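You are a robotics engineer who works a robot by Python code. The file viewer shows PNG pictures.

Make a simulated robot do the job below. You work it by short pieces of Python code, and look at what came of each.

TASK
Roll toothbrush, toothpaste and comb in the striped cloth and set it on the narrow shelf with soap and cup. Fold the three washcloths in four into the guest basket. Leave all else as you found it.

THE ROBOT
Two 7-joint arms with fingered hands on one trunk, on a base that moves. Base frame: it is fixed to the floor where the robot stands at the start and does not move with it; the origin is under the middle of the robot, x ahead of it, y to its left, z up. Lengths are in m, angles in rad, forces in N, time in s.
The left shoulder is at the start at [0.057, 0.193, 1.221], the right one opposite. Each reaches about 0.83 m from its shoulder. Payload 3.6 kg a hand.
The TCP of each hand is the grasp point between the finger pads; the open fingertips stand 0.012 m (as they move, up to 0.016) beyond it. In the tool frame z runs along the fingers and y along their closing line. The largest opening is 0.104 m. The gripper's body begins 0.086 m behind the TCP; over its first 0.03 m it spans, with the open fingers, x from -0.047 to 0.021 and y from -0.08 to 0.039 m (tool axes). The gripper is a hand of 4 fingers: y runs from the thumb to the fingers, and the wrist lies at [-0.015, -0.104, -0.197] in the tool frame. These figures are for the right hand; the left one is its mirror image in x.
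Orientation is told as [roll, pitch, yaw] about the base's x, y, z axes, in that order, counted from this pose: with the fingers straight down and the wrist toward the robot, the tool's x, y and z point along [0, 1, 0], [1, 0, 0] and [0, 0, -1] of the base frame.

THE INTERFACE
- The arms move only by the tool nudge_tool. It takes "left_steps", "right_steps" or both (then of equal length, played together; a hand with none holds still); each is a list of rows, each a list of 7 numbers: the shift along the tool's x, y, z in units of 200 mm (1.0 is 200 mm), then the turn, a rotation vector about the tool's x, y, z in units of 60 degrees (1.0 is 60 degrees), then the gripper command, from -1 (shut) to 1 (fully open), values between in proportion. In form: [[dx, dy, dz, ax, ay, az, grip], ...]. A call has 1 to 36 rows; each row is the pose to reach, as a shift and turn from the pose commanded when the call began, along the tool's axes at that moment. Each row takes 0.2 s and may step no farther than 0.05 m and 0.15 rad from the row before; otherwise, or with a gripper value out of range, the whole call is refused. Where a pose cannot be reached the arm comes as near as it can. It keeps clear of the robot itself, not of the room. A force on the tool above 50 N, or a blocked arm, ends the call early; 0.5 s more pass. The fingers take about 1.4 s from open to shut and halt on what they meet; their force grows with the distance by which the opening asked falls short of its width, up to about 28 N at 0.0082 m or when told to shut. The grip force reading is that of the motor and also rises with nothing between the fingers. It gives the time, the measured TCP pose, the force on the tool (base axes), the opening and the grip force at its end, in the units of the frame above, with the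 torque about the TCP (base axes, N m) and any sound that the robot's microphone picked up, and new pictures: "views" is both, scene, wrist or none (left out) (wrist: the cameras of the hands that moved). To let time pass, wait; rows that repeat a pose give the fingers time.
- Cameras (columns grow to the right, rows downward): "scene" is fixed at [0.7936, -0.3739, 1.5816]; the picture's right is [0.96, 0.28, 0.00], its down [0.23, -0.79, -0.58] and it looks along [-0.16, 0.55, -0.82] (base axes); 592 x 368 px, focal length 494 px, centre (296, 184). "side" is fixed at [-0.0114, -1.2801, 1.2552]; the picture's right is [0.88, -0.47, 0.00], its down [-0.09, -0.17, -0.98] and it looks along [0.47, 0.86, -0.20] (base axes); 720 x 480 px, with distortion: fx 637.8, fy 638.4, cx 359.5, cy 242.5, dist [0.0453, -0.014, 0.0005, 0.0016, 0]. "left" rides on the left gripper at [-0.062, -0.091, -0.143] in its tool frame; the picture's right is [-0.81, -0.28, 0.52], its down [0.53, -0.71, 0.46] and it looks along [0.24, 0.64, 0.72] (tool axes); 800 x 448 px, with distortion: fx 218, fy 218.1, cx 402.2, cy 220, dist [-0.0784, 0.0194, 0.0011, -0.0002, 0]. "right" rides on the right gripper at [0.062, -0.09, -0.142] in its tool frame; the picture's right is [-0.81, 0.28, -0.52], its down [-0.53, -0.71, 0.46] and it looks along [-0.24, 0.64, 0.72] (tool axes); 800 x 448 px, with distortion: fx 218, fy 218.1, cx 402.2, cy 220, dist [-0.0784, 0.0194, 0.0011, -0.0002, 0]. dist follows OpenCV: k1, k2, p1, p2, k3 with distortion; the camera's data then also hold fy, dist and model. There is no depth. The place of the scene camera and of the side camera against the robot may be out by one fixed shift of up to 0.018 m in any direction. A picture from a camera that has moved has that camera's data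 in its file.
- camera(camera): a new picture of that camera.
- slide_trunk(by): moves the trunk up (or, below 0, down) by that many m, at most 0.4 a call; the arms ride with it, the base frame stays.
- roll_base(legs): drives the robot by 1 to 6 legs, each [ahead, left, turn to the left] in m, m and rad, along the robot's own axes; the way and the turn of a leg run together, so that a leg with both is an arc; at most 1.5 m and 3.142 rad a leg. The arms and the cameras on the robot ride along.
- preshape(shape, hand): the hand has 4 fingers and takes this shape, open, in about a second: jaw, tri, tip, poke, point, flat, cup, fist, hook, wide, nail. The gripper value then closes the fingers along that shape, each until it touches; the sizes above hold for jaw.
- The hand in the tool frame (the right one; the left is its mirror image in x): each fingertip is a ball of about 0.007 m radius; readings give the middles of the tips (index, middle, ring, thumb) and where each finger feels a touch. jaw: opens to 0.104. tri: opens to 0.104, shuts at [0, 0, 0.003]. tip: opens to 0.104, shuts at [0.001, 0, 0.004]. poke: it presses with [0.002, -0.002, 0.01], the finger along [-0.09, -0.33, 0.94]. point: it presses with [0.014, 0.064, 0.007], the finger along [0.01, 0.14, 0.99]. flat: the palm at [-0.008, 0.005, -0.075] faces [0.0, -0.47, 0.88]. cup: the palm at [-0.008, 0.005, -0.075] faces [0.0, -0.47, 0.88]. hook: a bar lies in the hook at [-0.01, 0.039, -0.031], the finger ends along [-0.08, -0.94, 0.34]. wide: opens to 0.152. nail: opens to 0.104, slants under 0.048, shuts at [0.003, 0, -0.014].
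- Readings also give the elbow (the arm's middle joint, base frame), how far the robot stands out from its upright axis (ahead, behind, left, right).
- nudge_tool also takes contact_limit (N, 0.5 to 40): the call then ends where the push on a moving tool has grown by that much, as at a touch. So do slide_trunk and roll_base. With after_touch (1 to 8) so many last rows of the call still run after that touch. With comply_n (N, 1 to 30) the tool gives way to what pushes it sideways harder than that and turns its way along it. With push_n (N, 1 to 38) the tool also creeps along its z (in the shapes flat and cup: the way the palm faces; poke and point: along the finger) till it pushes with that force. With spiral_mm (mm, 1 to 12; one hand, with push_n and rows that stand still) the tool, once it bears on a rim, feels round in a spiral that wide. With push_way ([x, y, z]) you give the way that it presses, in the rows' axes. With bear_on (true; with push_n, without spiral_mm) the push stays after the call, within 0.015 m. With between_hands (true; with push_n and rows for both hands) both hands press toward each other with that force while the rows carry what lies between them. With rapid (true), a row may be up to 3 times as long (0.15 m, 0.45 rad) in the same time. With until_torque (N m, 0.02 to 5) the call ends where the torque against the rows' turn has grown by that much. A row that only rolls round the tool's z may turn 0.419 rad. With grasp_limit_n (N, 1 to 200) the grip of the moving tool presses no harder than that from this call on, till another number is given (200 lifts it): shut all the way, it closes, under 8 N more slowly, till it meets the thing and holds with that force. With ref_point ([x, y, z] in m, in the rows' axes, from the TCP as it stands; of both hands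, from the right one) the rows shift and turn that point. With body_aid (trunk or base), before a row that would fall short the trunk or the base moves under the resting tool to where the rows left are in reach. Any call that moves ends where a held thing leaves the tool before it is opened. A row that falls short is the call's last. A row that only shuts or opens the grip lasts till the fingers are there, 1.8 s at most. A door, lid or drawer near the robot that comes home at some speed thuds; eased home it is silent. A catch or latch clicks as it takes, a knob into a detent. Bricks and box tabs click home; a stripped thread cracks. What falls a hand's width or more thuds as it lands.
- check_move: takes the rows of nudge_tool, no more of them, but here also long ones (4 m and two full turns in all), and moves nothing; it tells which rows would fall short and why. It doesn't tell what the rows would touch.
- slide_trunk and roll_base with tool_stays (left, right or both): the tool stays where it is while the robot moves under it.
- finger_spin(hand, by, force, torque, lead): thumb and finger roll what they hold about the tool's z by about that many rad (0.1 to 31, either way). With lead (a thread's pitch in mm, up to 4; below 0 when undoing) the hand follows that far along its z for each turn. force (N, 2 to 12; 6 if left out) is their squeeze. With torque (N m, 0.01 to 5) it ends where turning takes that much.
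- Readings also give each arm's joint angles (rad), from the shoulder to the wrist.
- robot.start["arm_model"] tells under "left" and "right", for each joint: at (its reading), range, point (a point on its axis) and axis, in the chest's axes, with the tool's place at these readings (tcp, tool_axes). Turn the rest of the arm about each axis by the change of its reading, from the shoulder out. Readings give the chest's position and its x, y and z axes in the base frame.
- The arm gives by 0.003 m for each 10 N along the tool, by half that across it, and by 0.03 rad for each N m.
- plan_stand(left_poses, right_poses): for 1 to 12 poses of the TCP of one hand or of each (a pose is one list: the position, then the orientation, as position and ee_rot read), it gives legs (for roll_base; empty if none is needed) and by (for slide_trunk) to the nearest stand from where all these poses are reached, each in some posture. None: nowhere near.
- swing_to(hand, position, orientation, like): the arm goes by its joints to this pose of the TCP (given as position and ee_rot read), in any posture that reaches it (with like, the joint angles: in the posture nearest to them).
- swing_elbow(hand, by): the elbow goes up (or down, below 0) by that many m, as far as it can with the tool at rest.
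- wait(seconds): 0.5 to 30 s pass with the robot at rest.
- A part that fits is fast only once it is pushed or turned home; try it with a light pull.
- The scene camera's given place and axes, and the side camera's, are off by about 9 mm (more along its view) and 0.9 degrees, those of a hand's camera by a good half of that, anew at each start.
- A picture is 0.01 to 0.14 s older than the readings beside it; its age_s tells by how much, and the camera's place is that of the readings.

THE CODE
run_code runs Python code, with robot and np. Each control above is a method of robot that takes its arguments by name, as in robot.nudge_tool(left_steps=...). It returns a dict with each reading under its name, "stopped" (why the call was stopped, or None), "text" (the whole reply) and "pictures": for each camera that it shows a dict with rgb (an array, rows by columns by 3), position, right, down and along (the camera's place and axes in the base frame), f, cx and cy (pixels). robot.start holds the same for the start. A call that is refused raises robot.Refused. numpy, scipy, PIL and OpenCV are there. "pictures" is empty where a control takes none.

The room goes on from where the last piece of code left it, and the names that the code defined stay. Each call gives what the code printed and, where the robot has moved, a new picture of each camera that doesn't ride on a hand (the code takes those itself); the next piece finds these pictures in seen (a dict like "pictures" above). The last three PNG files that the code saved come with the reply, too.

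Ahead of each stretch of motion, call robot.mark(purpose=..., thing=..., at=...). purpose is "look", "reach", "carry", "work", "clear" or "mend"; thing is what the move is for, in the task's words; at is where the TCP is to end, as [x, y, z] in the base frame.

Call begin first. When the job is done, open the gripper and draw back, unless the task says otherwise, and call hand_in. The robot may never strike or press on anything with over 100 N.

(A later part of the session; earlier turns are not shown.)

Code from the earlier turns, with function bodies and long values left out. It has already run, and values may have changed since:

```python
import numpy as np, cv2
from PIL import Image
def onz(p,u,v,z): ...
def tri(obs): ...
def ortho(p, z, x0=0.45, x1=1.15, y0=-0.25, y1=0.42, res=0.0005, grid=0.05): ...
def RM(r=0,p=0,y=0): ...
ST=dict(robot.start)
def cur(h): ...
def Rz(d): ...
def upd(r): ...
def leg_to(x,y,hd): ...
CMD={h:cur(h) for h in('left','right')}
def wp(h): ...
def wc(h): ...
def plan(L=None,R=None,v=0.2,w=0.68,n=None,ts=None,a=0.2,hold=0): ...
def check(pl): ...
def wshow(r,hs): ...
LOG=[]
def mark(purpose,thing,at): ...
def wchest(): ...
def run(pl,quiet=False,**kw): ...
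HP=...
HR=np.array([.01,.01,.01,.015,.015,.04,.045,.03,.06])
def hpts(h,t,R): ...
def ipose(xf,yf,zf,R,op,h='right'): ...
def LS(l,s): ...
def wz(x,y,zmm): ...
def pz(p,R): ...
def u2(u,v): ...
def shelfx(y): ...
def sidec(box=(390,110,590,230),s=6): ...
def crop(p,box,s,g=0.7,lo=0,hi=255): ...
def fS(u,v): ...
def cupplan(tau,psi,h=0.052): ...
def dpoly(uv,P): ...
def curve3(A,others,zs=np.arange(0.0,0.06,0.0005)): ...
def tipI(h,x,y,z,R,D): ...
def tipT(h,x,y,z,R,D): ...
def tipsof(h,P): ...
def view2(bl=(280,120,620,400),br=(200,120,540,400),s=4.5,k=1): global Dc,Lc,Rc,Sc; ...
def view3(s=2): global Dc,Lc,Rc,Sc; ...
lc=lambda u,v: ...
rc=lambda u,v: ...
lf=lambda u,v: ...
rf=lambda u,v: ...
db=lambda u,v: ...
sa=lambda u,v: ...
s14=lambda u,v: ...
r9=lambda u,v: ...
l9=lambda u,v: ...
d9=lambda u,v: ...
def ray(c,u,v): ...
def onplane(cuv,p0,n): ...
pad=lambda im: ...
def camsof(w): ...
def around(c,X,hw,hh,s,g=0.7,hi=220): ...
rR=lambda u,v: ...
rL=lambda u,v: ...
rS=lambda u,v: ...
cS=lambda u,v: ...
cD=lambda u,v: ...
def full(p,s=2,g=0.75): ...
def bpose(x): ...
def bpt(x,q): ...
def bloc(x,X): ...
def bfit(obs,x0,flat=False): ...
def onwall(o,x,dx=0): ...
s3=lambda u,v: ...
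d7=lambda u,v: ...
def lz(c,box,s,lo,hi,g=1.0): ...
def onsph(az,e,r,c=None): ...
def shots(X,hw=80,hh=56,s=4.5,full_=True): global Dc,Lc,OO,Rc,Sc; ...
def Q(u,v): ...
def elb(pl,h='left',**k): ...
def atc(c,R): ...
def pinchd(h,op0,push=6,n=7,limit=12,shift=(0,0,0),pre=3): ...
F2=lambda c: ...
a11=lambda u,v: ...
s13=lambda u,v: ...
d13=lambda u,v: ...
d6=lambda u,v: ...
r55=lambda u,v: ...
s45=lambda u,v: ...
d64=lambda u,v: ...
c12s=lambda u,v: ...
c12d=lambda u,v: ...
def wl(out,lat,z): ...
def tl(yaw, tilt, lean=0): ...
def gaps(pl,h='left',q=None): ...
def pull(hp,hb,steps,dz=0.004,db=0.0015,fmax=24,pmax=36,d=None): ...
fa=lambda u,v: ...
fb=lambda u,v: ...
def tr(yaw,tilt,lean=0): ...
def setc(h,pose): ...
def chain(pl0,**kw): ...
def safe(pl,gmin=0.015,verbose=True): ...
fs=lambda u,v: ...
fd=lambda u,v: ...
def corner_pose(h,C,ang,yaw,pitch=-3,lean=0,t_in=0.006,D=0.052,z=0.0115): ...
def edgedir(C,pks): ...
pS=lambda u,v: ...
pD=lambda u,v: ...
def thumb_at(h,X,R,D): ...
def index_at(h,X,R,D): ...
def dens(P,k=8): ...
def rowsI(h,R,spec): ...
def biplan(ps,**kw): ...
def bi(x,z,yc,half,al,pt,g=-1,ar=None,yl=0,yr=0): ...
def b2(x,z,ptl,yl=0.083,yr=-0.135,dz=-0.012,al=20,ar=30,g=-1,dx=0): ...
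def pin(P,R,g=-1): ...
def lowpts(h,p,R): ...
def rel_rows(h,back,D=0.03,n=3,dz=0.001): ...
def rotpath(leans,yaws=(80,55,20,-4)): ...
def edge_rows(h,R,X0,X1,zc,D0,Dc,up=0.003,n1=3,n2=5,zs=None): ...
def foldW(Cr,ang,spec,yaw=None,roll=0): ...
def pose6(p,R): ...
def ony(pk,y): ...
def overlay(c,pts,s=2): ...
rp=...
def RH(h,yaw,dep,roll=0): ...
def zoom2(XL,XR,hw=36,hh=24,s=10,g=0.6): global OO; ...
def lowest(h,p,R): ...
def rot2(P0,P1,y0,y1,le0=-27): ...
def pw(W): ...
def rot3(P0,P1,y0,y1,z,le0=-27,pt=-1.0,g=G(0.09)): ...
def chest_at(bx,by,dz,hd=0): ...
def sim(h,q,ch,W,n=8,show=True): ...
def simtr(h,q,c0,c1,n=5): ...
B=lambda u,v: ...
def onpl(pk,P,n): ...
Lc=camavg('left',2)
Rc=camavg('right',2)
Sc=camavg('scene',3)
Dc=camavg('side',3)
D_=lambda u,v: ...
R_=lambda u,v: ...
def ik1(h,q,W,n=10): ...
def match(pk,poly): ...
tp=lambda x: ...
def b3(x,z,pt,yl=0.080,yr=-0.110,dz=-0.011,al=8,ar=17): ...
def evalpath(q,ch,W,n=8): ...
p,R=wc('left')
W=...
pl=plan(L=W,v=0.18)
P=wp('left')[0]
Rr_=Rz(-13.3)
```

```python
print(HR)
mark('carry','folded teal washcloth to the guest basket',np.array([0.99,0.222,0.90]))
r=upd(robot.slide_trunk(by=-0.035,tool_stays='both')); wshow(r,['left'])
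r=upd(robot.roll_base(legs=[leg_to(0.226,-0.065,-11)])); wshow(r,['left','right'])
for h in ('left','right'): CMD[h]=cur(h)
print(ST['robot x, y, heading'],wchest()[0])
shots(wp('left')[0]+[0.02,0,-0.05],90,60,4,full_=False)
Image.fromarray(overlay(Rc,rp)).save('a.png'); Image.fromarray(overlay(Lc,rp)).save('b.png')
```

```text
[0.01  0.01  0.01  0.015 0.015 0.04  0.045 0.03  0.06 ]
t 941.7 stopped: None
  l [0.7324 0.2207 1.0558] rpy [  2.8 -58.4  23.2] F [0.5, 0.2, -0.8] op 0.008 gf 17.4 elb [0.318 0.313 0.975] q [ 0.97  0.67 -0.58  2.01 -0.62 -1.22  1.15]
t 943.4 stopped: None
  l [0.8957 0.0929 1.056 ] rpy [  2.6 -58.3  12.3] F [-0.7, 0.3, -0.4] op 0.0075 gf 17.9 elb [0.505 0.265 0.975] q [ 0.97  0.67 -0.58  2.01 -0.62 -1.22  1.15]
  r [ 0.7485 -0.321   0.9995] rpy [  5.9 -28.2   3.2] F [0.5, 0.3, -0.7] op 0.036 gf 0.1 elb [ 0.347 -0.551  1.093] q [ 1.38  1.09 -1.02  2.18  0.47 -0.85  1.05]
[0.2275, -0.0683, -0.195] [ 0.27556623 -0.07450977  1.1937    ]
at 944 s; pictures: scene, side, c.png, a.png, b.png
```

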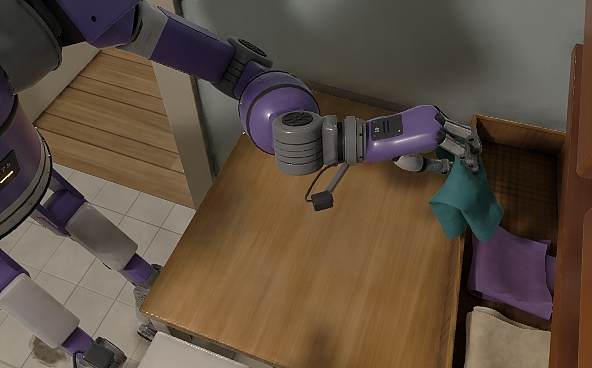

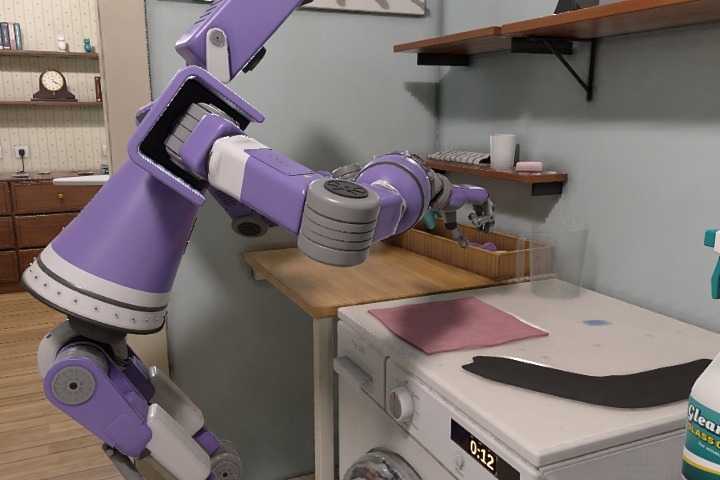

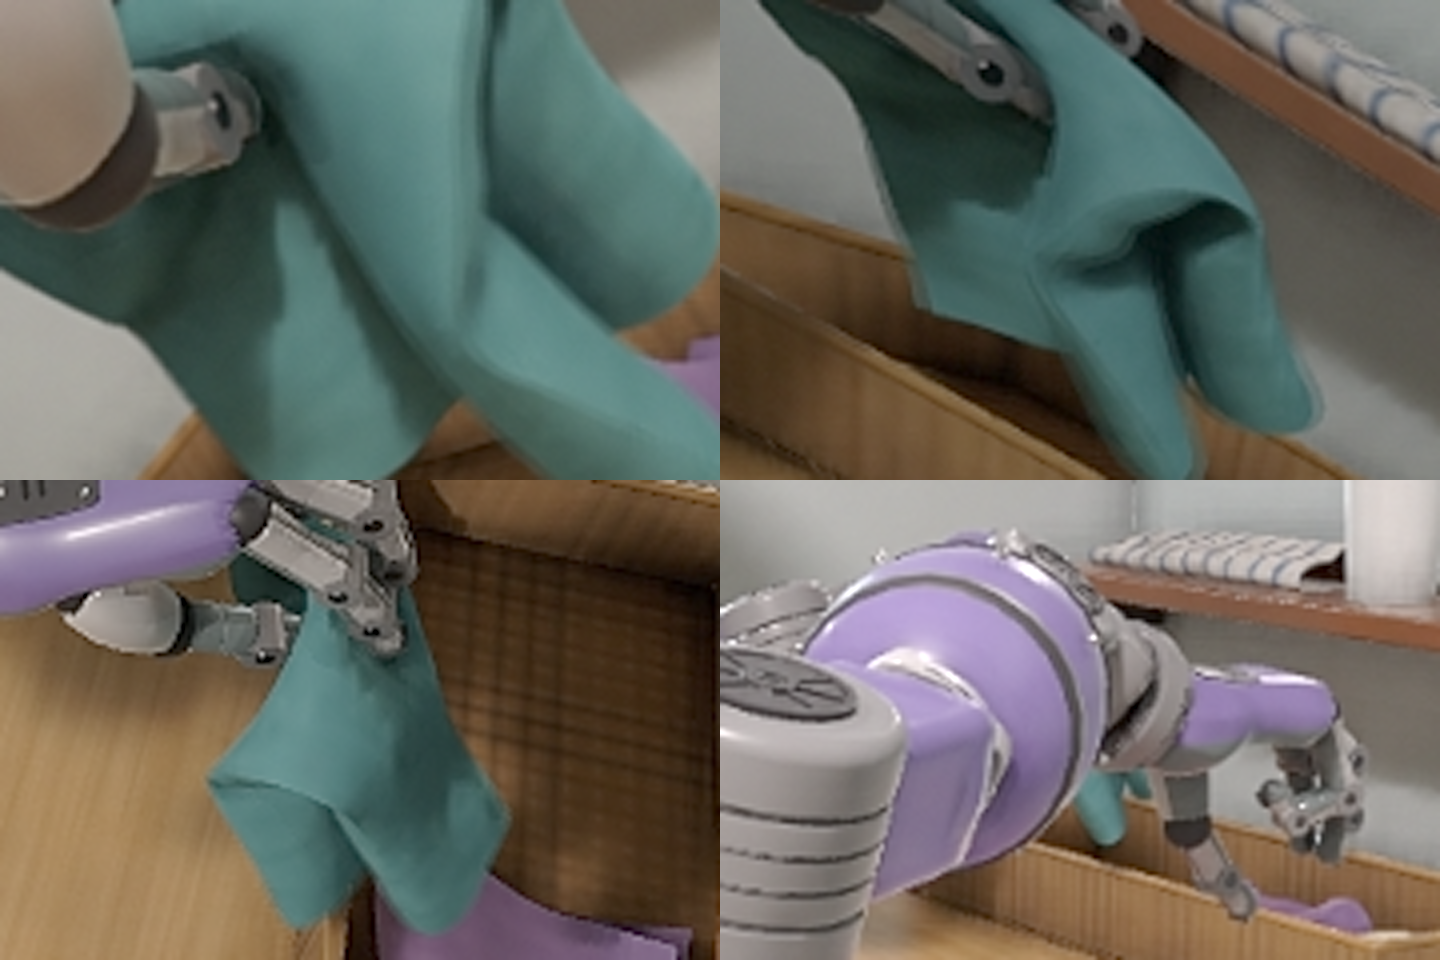

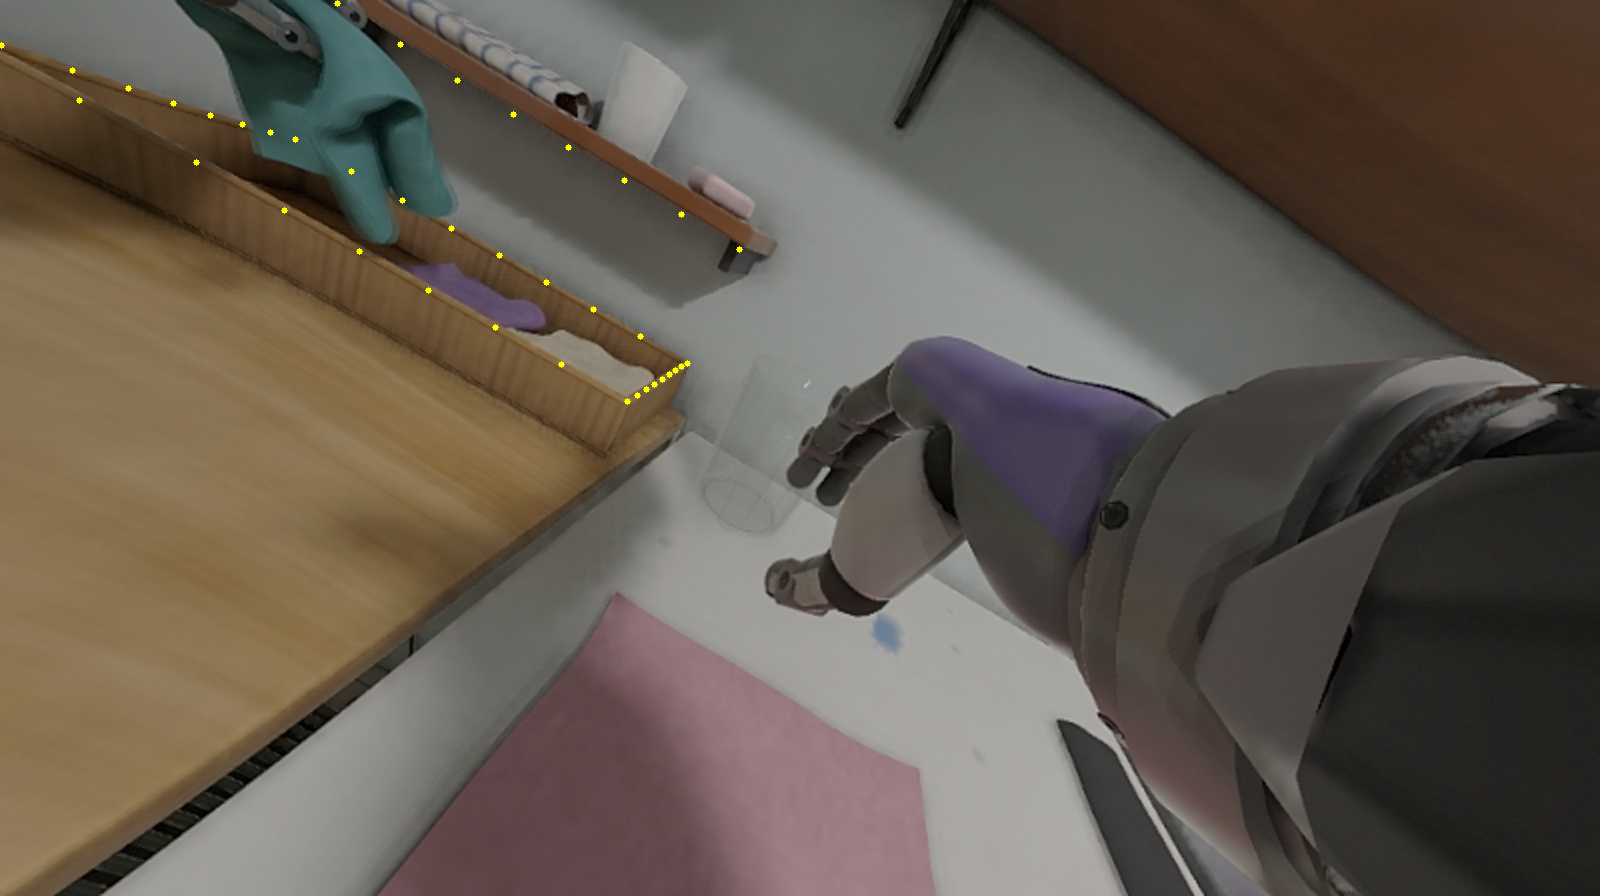

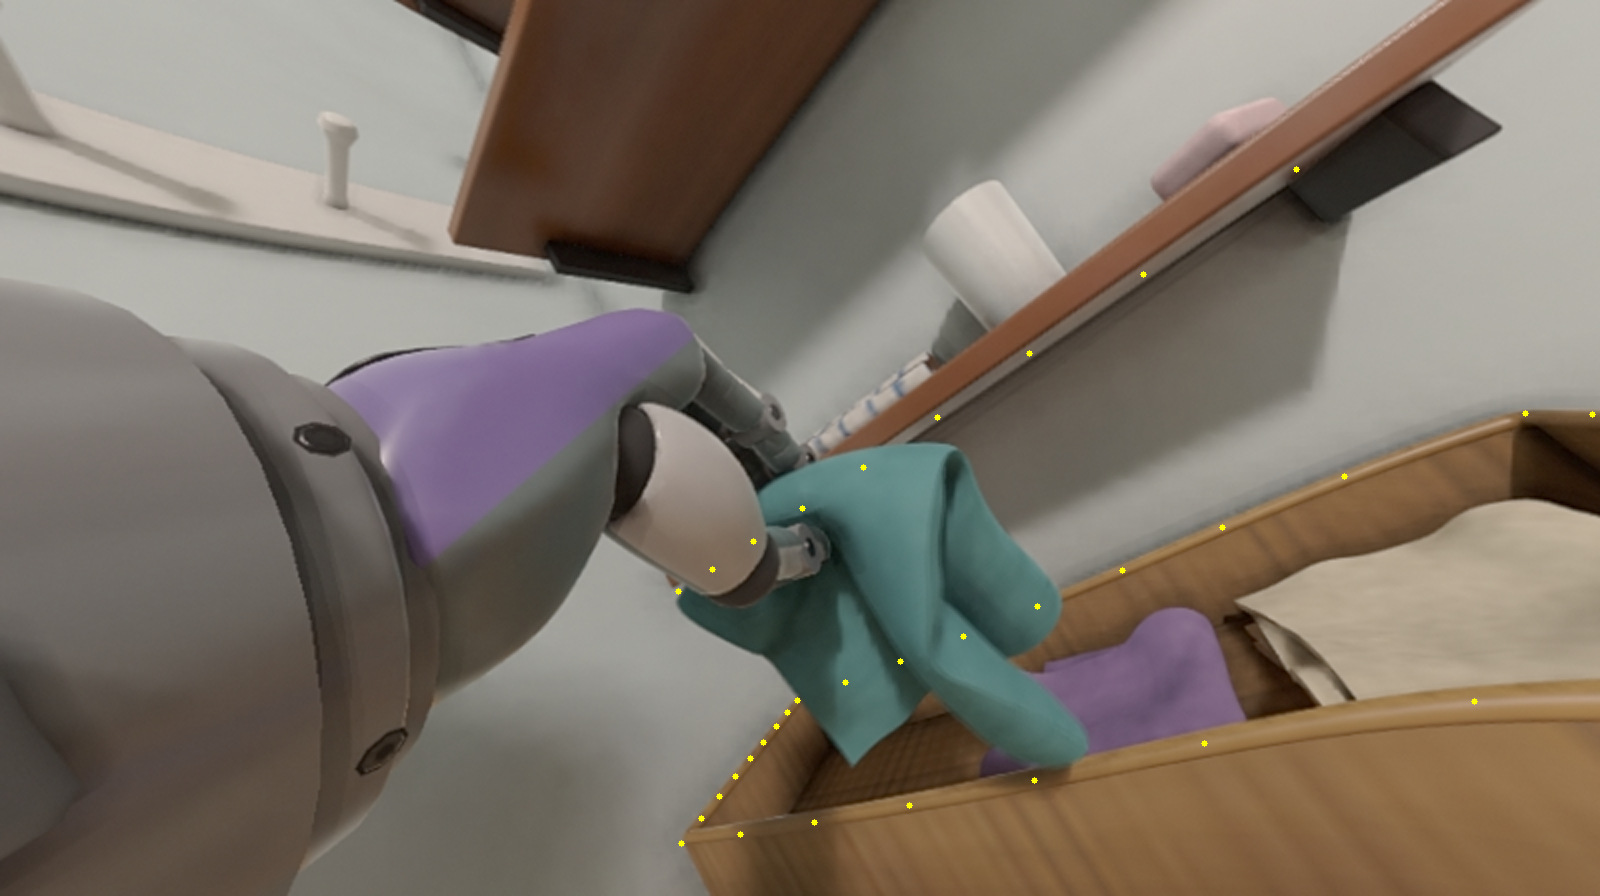

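```python
W=[(np.array([0.922,0.175,1.054]),RM(1,-64,14),-1),(np.array([0.962,0.218,1.035]),RM(0,-67,12),-1),(np.array([0.994,0.228,1.000]),RM(0,-68,11),-1),(np.array([1.03,0.231,0.987]),RM(0,-67,10),-1),(np.array([1.060,0.232,0.980]),RM(0,-65,10),-1)]
pl=plan(L=W,v=0.11,w=0.4)
top=[(hpts('left',p_,R_)+np.c_[0*HR,0*HR,HR])for p_,R_,g in pl['left']]
print([round(float(min(np.hypot(max(0,shelfx(x[1])-x[0]),max(0,1.067-x[2]+h_))-h_ for x,h_ in zip(t_,HR))),3) for t_ in top])
if safe(pl) and check(pl):
    r=run(pl)
    shots(np.array([1.065,0.225,0.90]),72,48,5)
```

```text
[0.089, 0.088, 0.086, 0.082, 0.076, 0.069, 0.058, 0.045, 0.033, 0.025, 0.025, 0.024, 0.011, 0.008, 0.01, 0.012, 0.012]
rows 17 handgap mm [258 268 285 307 328 347 371 393 404 411 418 423 429 433 436 438 439]
  left err 0.0000 q4 0.94..2.01 q6 -1.21..-0.45 elbow end [0.553 0.24  1.007] zmin 0.976 wall gap elbow 0.005 wrist 0.092
  safe: False
at 944 s; pictures: none, as the robot has not moved
```

```python
W=[(np.array([0.930,0.14,1.052]),RM(1,-64,13),-1),(np.array([0.967,0.195,1.030]),RM(0,-67,12),-1),(np.array([0.996,0.224,0.996]),RM(0,-68,11),-1),(np.array([1.03,0.231,0.984]),RM(0,-67,10),-1),(np.array([1.060,0.232,0.979]),RM(0,-65,10),-1)]
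pl=plan(L=W,v=0.11,w=0.4)
def shelfgap(pl):
    return [round(float(min(np.hypot(max(0,shelfx(x[1])-x[0]),max(0,1.067-x[2]))-h_ for x,h_ in zip(hpts('left',p_,R_),HR))),3) for p_,R_,g in pl['left']]
print(shelfgap(pl))
if safe(pl) and check(pl):
    r=run(pl)
    shots(np.array([1.065,0.225,0.90]),72,48,5)
```

```text
[0.087, 0.083, 0.075, 0.066, 0.056, 0.047, 0.037, 0.028, 0.023, 0.026, 0.027, 0.015, 0.01, 0.012, 0.013, 0.013]
rows 16 handgap mm [257 266 282 302 323 346 365 382 397 410 420 428 433 436 438 439]
  left err 0.0000 q4 0.94..2.01 q6 -1.21..-0.46 elbow end [0.553 0.241 1.008] zmin 0.975 wall gap elbow 0.022 wrist 0.092
  safe: True
check 16 rows: every row is in reach
t 948.5 stopped: None
  l [1.0599 0.2341 0.9809] rpy [ -0.2 -65.2  10.1] F [-0.5, -1.3, -1.4] op 0.0074 gf 19.0 elb [0.553 0.243 1.01 ] q [ 1.2   0.62 -0.54  0.94 -1.44 -0.45  2.21]
  | left joints allow a turn about the tool's z of: [1.047, -2.793]
at 949 s; pictures: scene, side, c.png, a.png, b.png
```

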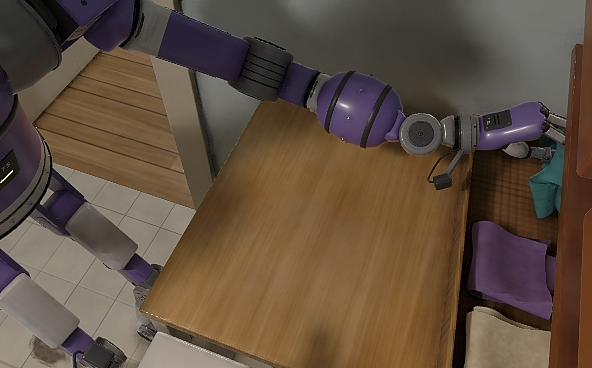

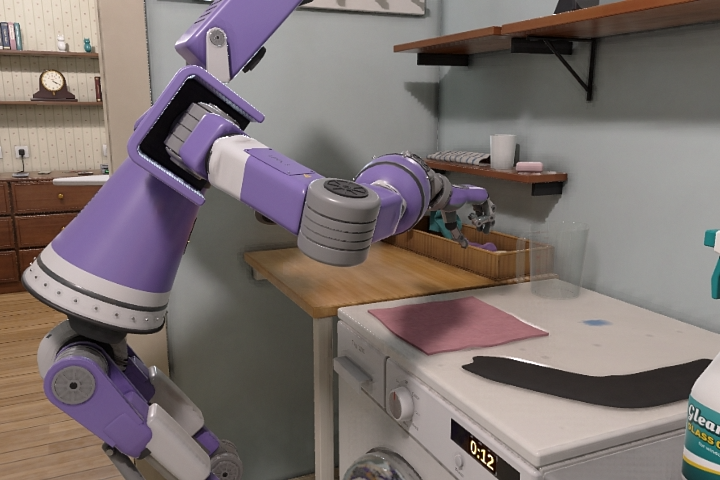

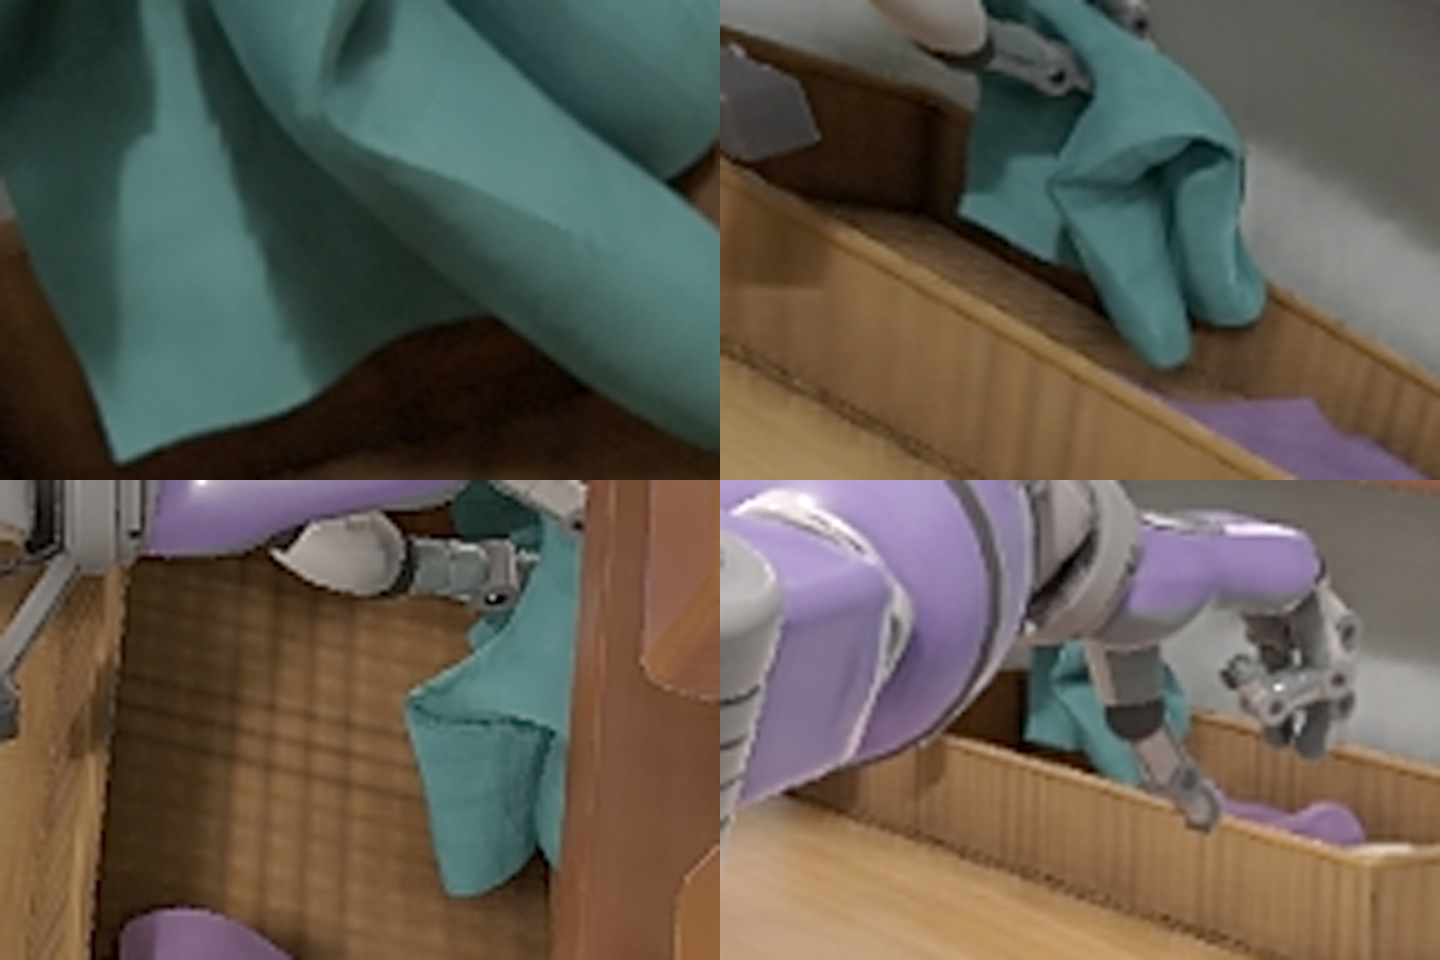

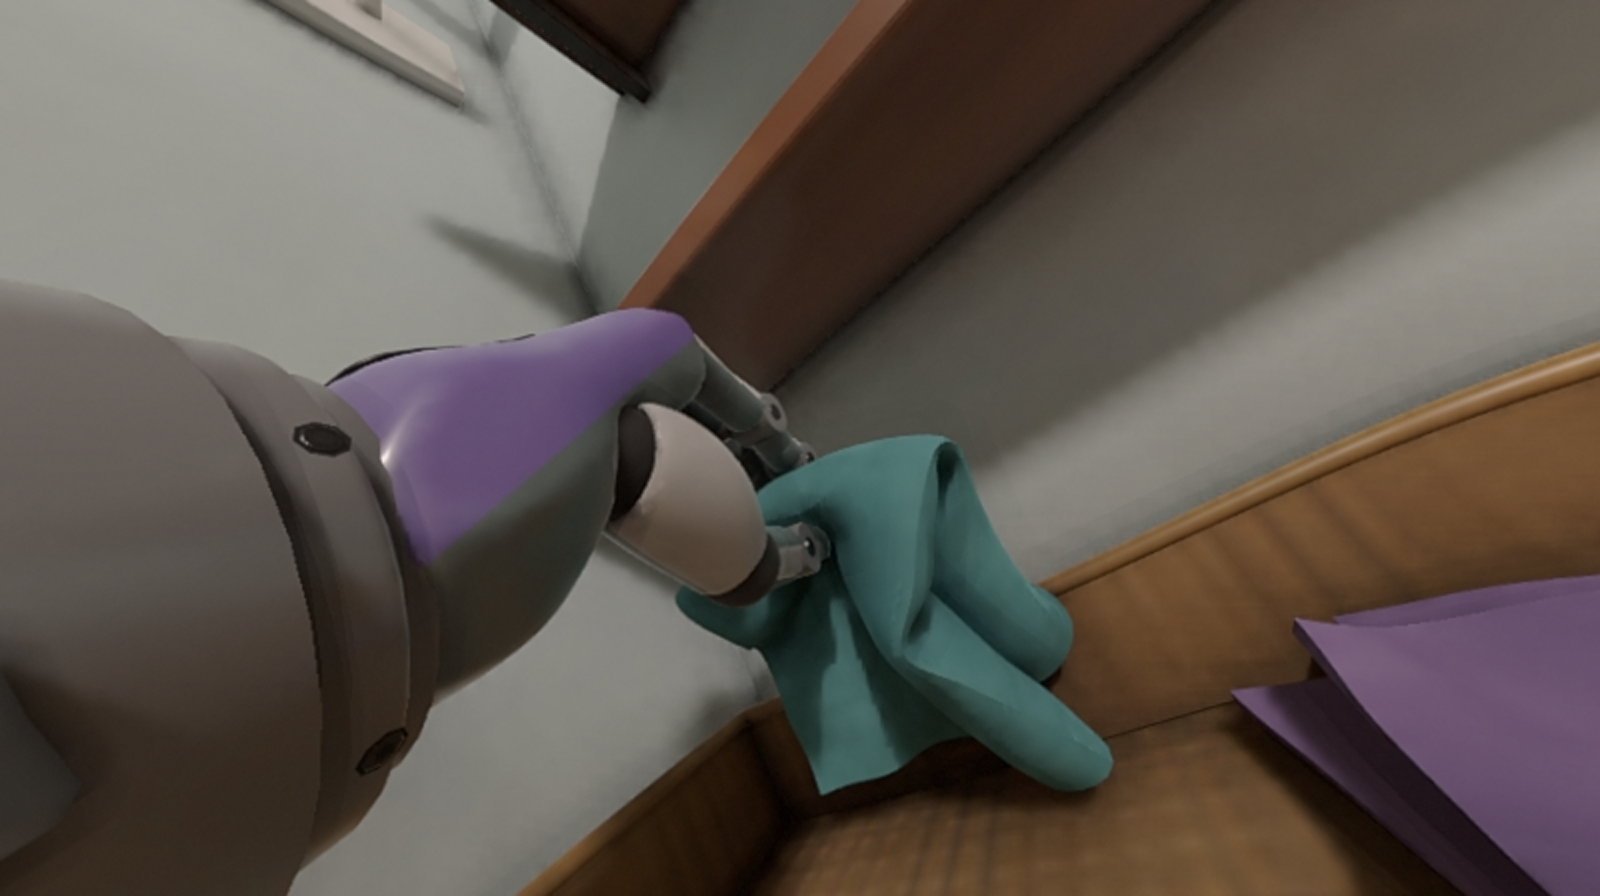

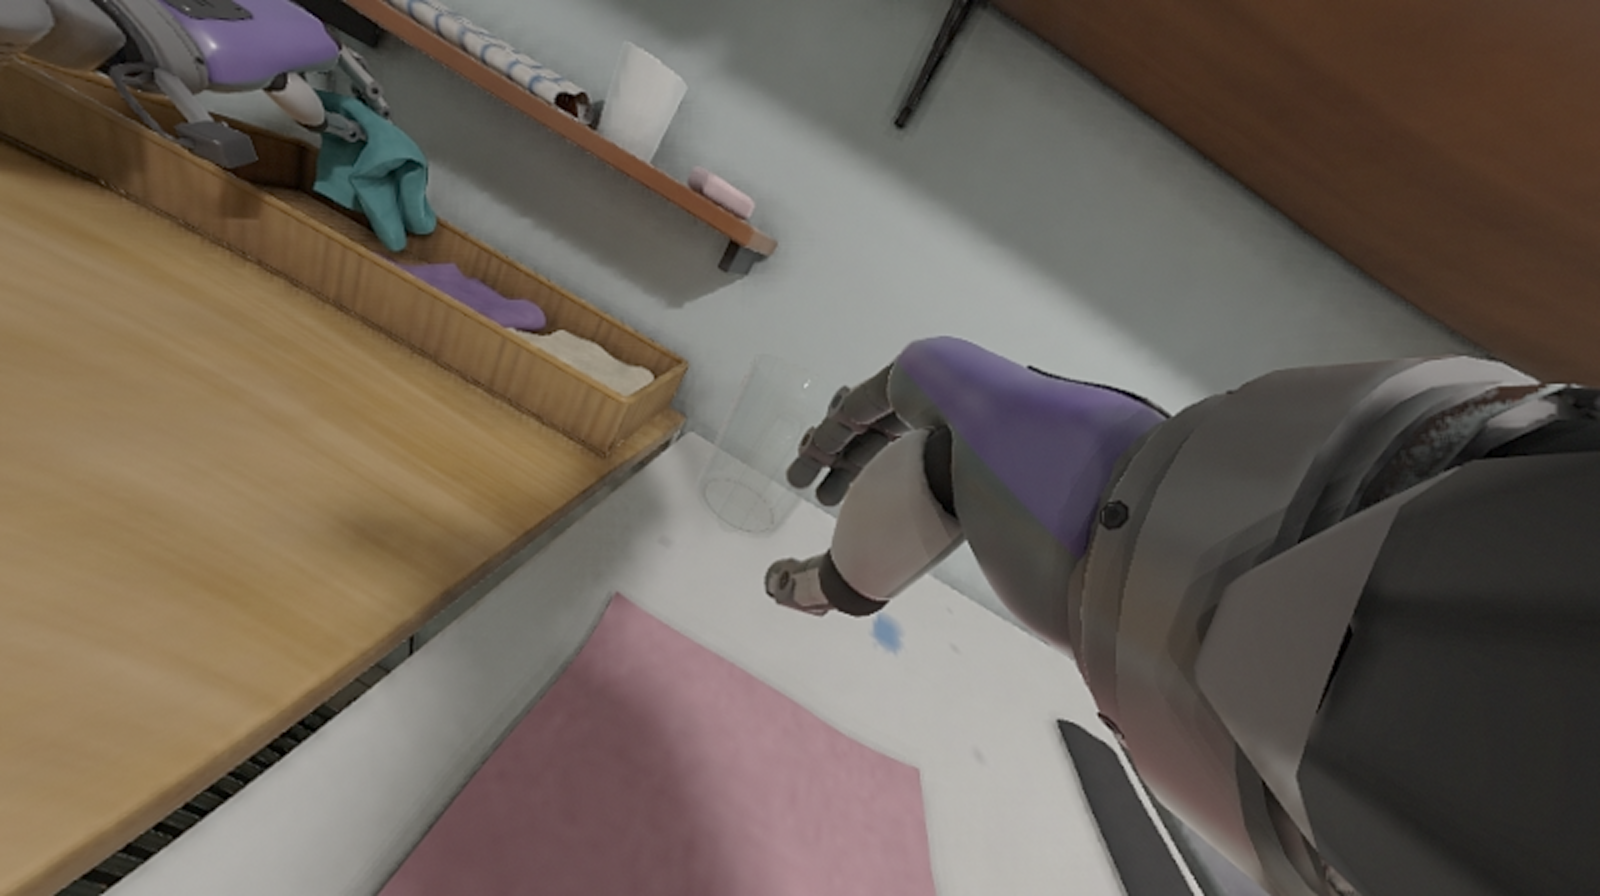

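```python
for nm,pk in [('left lower',[F2(Lc)(823,793),Q(960,215),Q(1027,742)]),('right lower',[F2(Lc)(1095,785),Q(1165,366),Q(465,895)]),('right upper',[F2(Lc)(1060,668),Q(1245,322)]),('crease right lo',[F2(Lc)(900,662),Q(1052,185),Q(408,700)]),('purple UL',[F2(Lc)(1297,622),Q(1311,401)])]:
    X,e=tri(pk); print(nm,X.round(3),e)
print(HP)
for r_ in LOG:
    if 836<r_['clock']<852: print(r_['clock'],r_['left_position'],r_['left_ee_rot'],r_['left_opening'],r_['left_ft_force'])
```

```text
left lower [1.065 0.283 0.881] [0.8, 1.3, 1.9]
right lower [1.069 0.184 0.862] [2.6, 3.1, 2.8]
right upper [1.103 0.183 0.887] [4.2, 4.2]
crease right lo [1.026 0.202 0.929] [2.2, 2.7, 0.7]
purple UL [1.073 0.115 0.885] [0.8, 0.8]
[[ 0.     0.04   0.005]
 [-0.028  0.04   0.   ]
 [ 0.    -0.04   0.005]
 [ 0.     0.05  -0.035]
 [ 0.    -0.055 -0.05 ]
 [-0.012  0.    -0.085]
 [-0.012 -0.06  -0.13 ]
 [ 0.062 -0.091 -0.143]
 [-0.015 -0.104 -0.197]]
836.4 [1.0042, 0.0571, 0.8936] [0.0, -0.191, -0.004] 0.0 [-0.3, -0.2, 1.1]
838.2 [1.0034, 0.0565, 0.8805] [0.0, -0.191, -0.004] 0.0 [-0.3, -0.7, 2.6]
840.0 [1.0447, 0.0592, 0.8778] [0.0, -0.458, -0.009] 0.0 [-1.2, 0.3, 4.0]
842.2 [0.9241, 0.0804, 0.9831] [0.101, -0.316, 0.236] 0.0382 [0.1, -0.5, 0.3]
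850.4 [0.731, 0.2049, 1.0485] [0.172, -0.402, 0.347] 0.0402 [-0.1, 0.1, 0.5]
at 949 s; pictures: none, as the robot has not moved
```

```python
p,R=wp('left')
for nm,pk in [('distal',[Q(493,597),Q(1058,78),F2(Lc)(808,547)]),('ring',[Q(408,567),Q(975,52)]),('white',[Q(345,555),Q(930,15)])]:
    X,e=tri(pk); print(nm,(R.T@(X-p)).round(3),e)
print(ST['left_fingertips'])
for uv in [(122,600),(110,720),(100,850)]:
    print(onz(*Q(*uv),0.912).round(3))
Image.fromarray(lz(Sc,(440,100,580,240),7,10,200,0.7)).save('a.png')
```

```text
distal [-0.012 -0.023 -0.017] [1.0, 1.8, 1.0]
ring [-0.005 -0.033 -0.041] [1.9, 1.9]
white [-0.012 -0.034 -0.067] [2.0, 2.0]
[[-0.0105, 0.0093, 0.0048], [0.0099, 0.0113, 0.0043], [0.0253, -0.0039, -0.0662], [-0.0018, -0.0095, 0.0012]]
[0.935 0.232 0.912]
[0.936 0.179 0.912]
[0.938 0.126 0.912]
at 949 s; pictures: a.png
```

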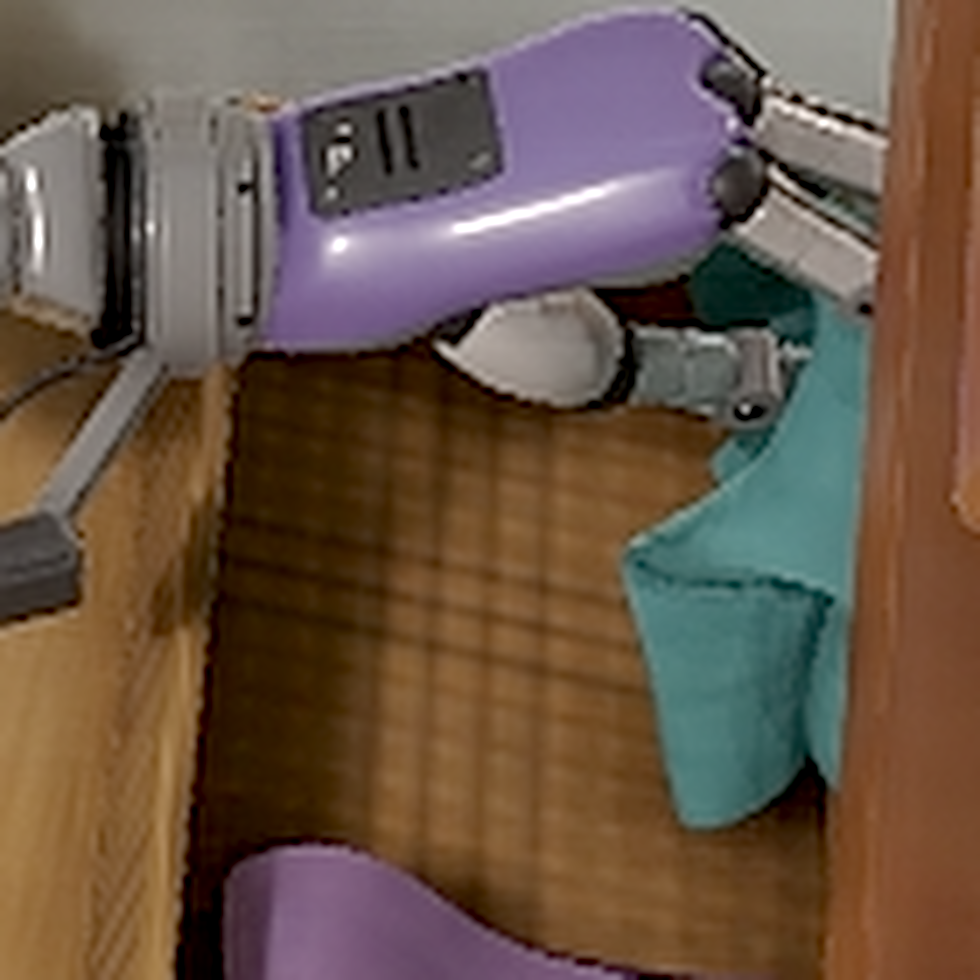

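```python
def rimgap(p,R,g):
    dl=max(0,((g+1)*0.052+0.0145)/2-0.0095) if g>-1 else 0
    pts=[((0,-0.0095-dl,0.001),0.007),((0,-0.023-0.75*dl,-0.017),0.009),((0,-0.029-0.6*dl,-0.029),0.009),((0,-0.034-0.45*dl,-0.041),0.013),((0,-0.036-0.25*dl,-0.06),0.017),((-0.062,-0.091,-0.143),0.03),((-0.0,-0.06,-0.13),0.04)]
    o=[]
    for x,r_ in pts:
        X=p+R@np.array(x); o.append(np.hypot(max(0,X[0]-0.937,0.927-X[0]),max(0,X[2]-0.912))-r_)
    return round(float(min(o)),3)
W=[((1.070,0.232,0.979),-65),((1.071,0.232,0.966),-63),((1.064,0.232,0.956),-60),((1.040,0.231,0.950),-54),((1.016,0.229,0.941),-46),((0.997,0.227,0.928),-37),((0.987,0.226,0.915),-28)]
W=[(np.array(X),RM(0,pt,10),-1) for X,pt in W]
pl=plan(L=W,v=0.065,w=0.4)
print([rimgap(*x) for x in pl['left']]); print(shelfgap(pl))
if safe(pl) and check(pl):
    r=run(pl)
    shots(np.array([1.02,0.225,0.885]),72,48,5,full_=False)
    Image.fromarray(lz(Lc,(315,200,555,385),6,5,150,0.7)).save('a.png')
```

```text
[0.019, 0.017, 0.014, 0.009, 0.013, 0.024, 0.032, 0.033, 0.03, 0.025, 0.02, 0.016, 0.013, 0.012, 0.01, 0.01]
[0.013, 0.013, 0.016, 0.029, 0.036, 0.039, 0.042, 0.046, 0.05, 0.056, 0.062, 0.068, 0.072, 0.073, 0.073, 0.073]
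rows 16 handgap mm [439 441 442 442 440 435 431 428 426 424 422 422 422 422 422 423]
  left err 0.0002 q4 0.83..1.37 q6 -0.74..-0.37 elbow end [0.532 0.31  1.053] zmin 0.998 wall gap elbow 0.005 wrist 0.091
  safe: False
at 949 s; pictures: none, as the robot has not moved
```

```python
W=[((1.070,0.232,0.979),-65,10),((1.071,0.232,0.967),-63,10),((1.064,0.231,0.957),-59,10),((1.040,0.229,0.950),-54,11),((1.016,0.226,0.941),-46,12),((0.997,0.223,0.928),-37,12.5),((0.987,0.222,0.915),-28,12.5)]
W=[(np.array(X),RM(1,pt,yw),-1) for X,pt,yw in W]
pl=plan(L=W,v=0.065,w=0.4)
print([rimgap(*x) for x in pl['left']])
if safe(pl) and check(pl):
    r=run(pl)
    shots(np.array([1.02,0.225,0.885]),72,48,5,full_=False)
    Image.fromarray(lz(Lc,(315,200,555,385),6,5,150,0.7)).save('a.png')
```

```text
[0.019, 0.017, 0.015, 0.01, 0.011, 0.016, 0.025, 0.032, 0.033, 0.03, 0.026, 0.022, 0.018, 0.015, 0.013, 0.011, 0.01, 0.01]
rows 18 handgap mm [439 439 440 440 439 435 430 425 421 417 414 412 411 410 410 411 411 411]
  left err 0.0001 q4 0.83..1.38 q6 -0.83..-0.38 elbow end [0.534 0.297 1.037] zmin 0.997 wall gap elbow 0.019 wrist 0.092
  safe: True
check 18 rows: every row is in reach
t 952.6 stopped: None
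  l [0.9876 0.2215 0.9151] rpy [  0.9 -28.1  12.7] F [-0.6, -0.6, -0.2] op 0.0061 gf 17.7 elb [0.537 0.295 1.039] q [ 1.21  0.84 -0.7   1.36  0.14 -0.83  1.02]
  | left joints allow a turn about the tool's z of: [0.524, -1.745]
at 953 s; pictures: scene, side, c.png, a.png
```

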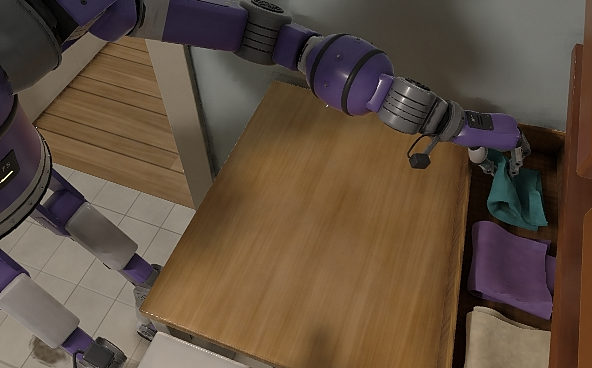

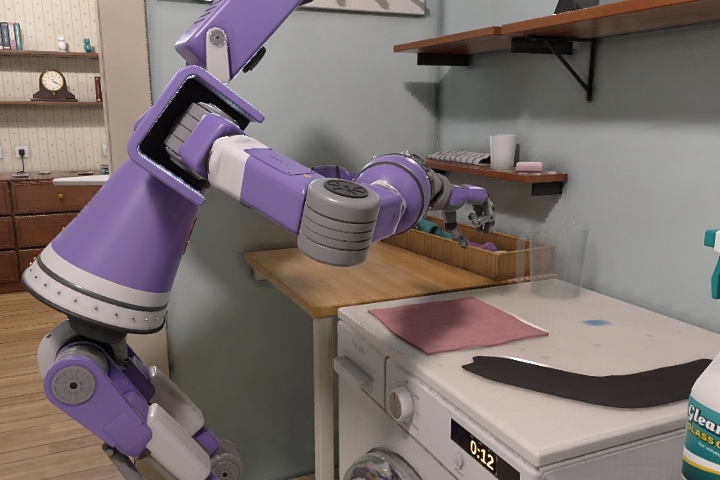

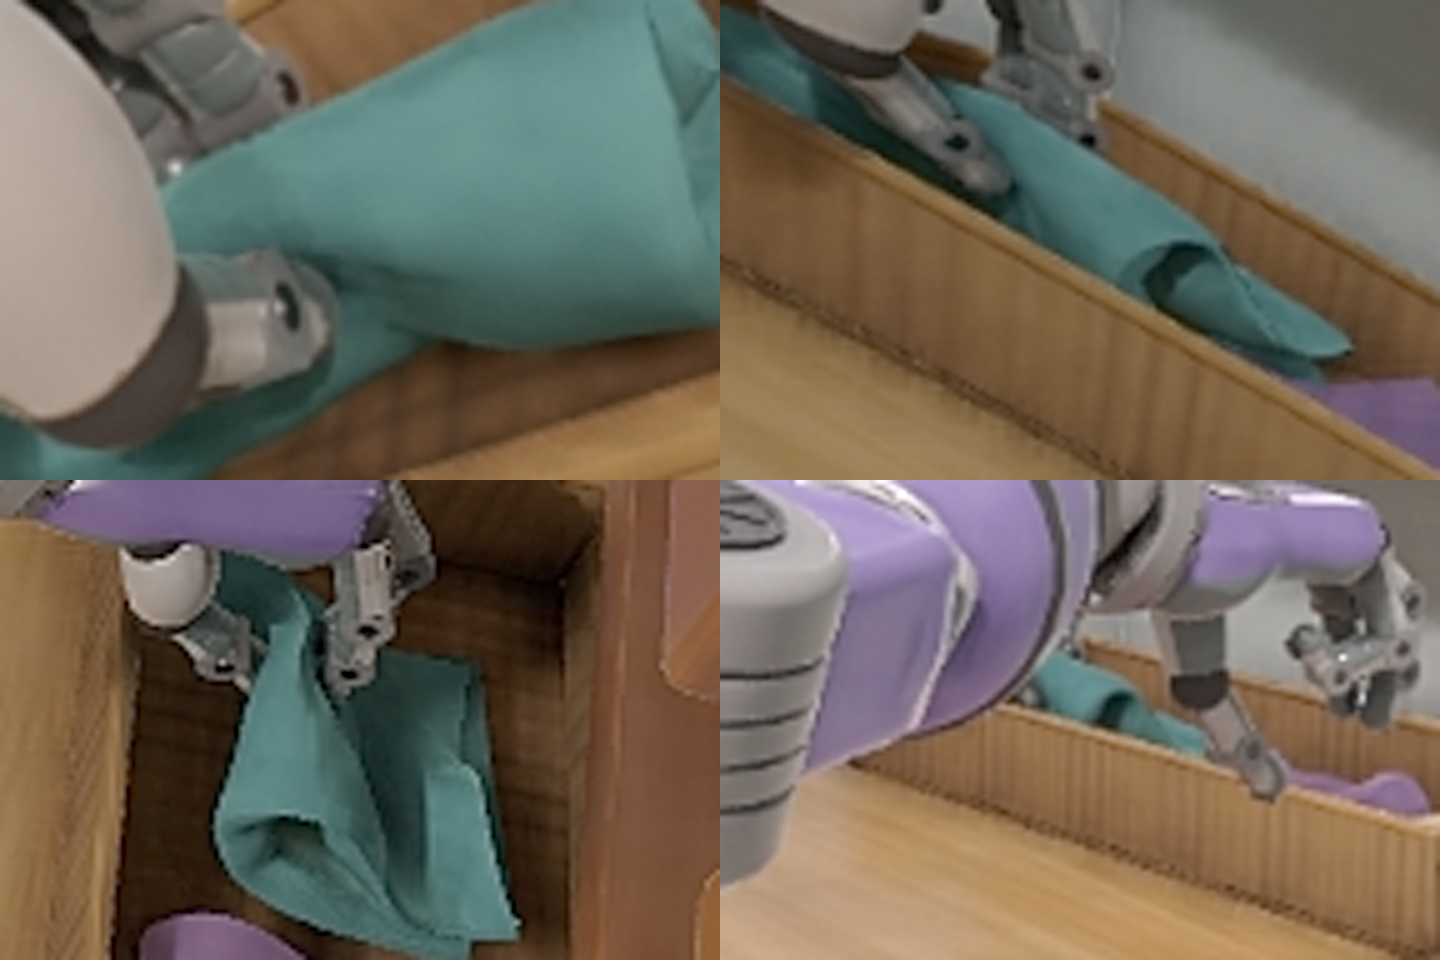

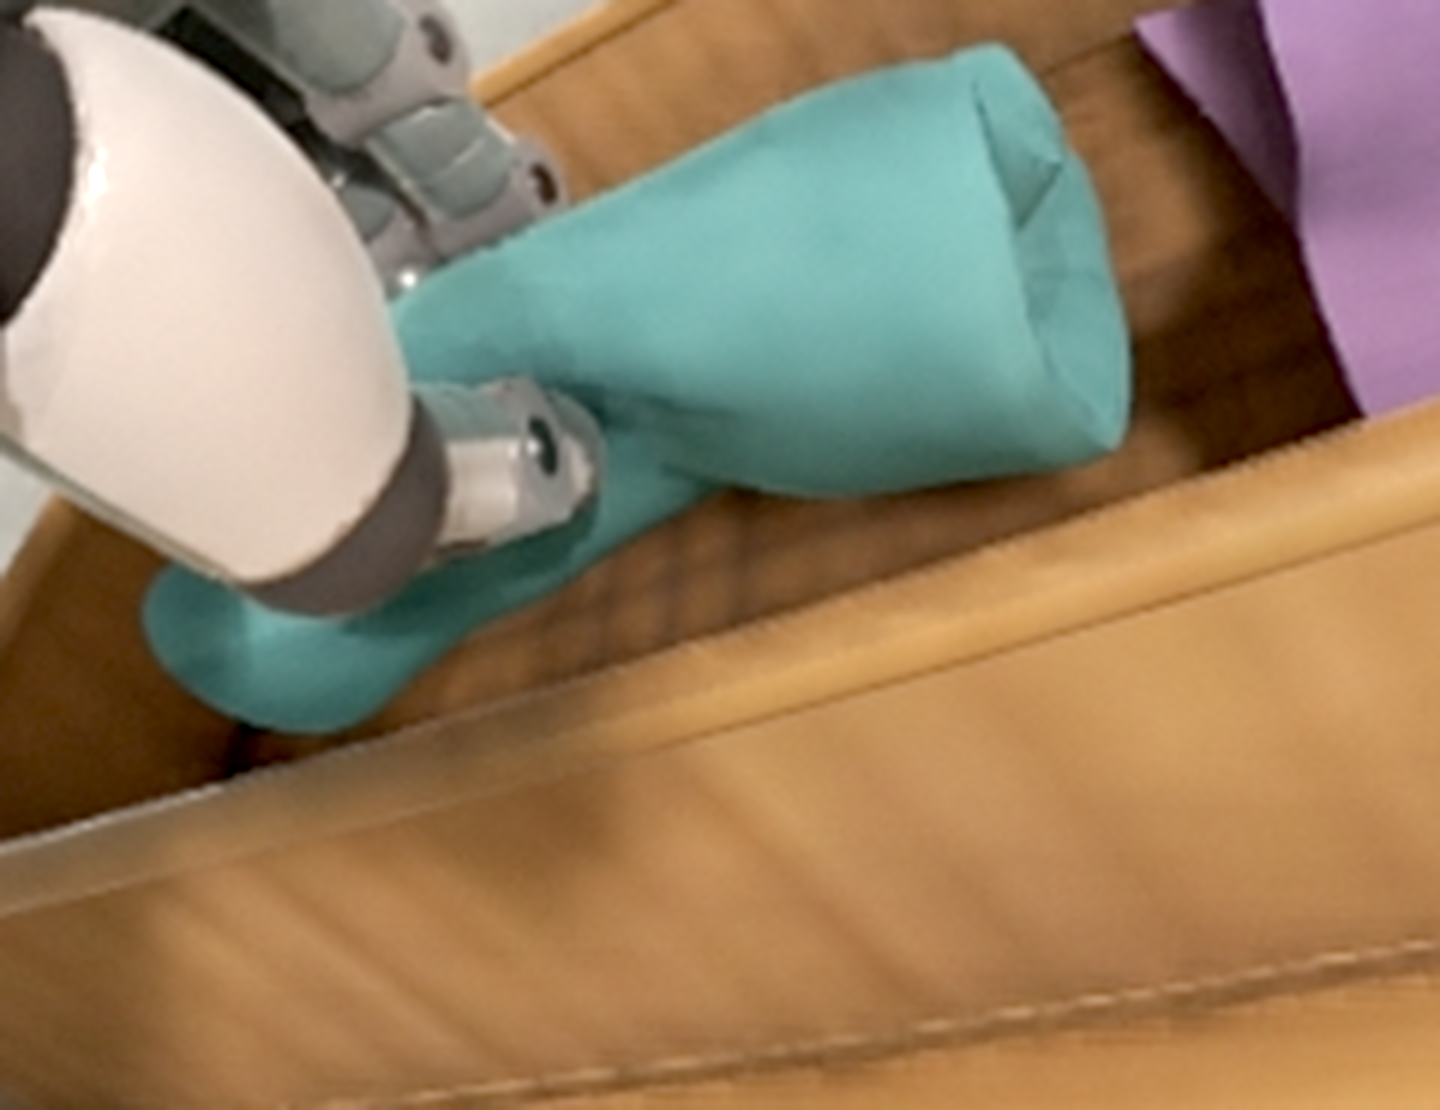

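```python
for nm,uv,z in [('UL',(478,662),0.868),('UR',(520,938),0.87),('LR',(470,955),0.86)]: print(nm,onz(*Q(*uv),z).round(3))
yb=0.222; yw=13
pl0=plan(L=[(np.array([0.975,yb,0.918]),RM(1,-25,yw),-1)],v=0.05)
p,R,_=pl0['left'][-1]; T=p+R@np.array([0,-0.011,0.003])
rows=[thumb_at('left',T+[dx,0,dz],RM(ro,pt,yw),D) for dx,dz,ro,pt,D in [(0,0,1,-25,0.03),(-0.002,0.001,1,-24,0.042),(-0.007,0.009,2,-22,0.05),(-0.014,0.021,3,-19,0.052),(-0.019,0.034,4,-16,0.05),(-0.02,0.046,5,-14,0.045),(-0.02,0.050,5,-13,0.04)]]
pl={'left':pl0['left']+rows}
print(T,rows[-1][0]); print([rimgap(*x) for x in pl['left']]); print(shelfgap(pl))
if safe(pl) and check(pl):
    mark('clear','folded teal washcloth',rows[-1][0])
    r=run(pl)
    shots(np.array([0.99,0.22,0.88]),72,48,5,full_=False)
    Image.fromarray(np.hstack([ortho(c,0.874,0.92,1.12,0.10,0.34,0.0004) for c in (Lc,Sc)])).save('a.png')
```

```text
UL [1.063 0.279 0.868]
UR [1.077 0.162 0.87 ]
LR [1.065 0.158 0.86 ]
[0.96650952 0.22009355 0.91063269] [0.96490123 0.22407127 0.9680437 ]
[0.01, 0.007, 0.007, 0.008, 0.015, 0.019, 0.029, 0.04, 0.044]
[0.074, 0.076, 0.072, 0.066, 0.058, 0.052, 0.048, 0.044, 0.043]
rows 9 handgap mm [411 410 411 414 414 414 413 412 412]
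  left err 0.0001 q4 1.37..1.41 q6 -1.19..-0.86 elbow end [0.56  0.296 1.08 ] zmin 1.042 wall gap elbow 0.011 wrist 0.106
  safe: True
check 9 rows: every row is in reach
t 954.9 stopped: None
  l [0.9647 0.2238 0.9692] rpy [  4.7 -13.3  13. ] F [-0.7, -0.1, -0.5] op 0.0248 gf 0.0 elb [0.558 0.296 1.081] q [ 1.44  0.87 -0.75  1.38  0.49 -1.19  0.74]
  | left joints allow a turn about the tool's z of: [1.396, -1.396]
at 955 s; pictures: scene, side, c.png, a.png
```

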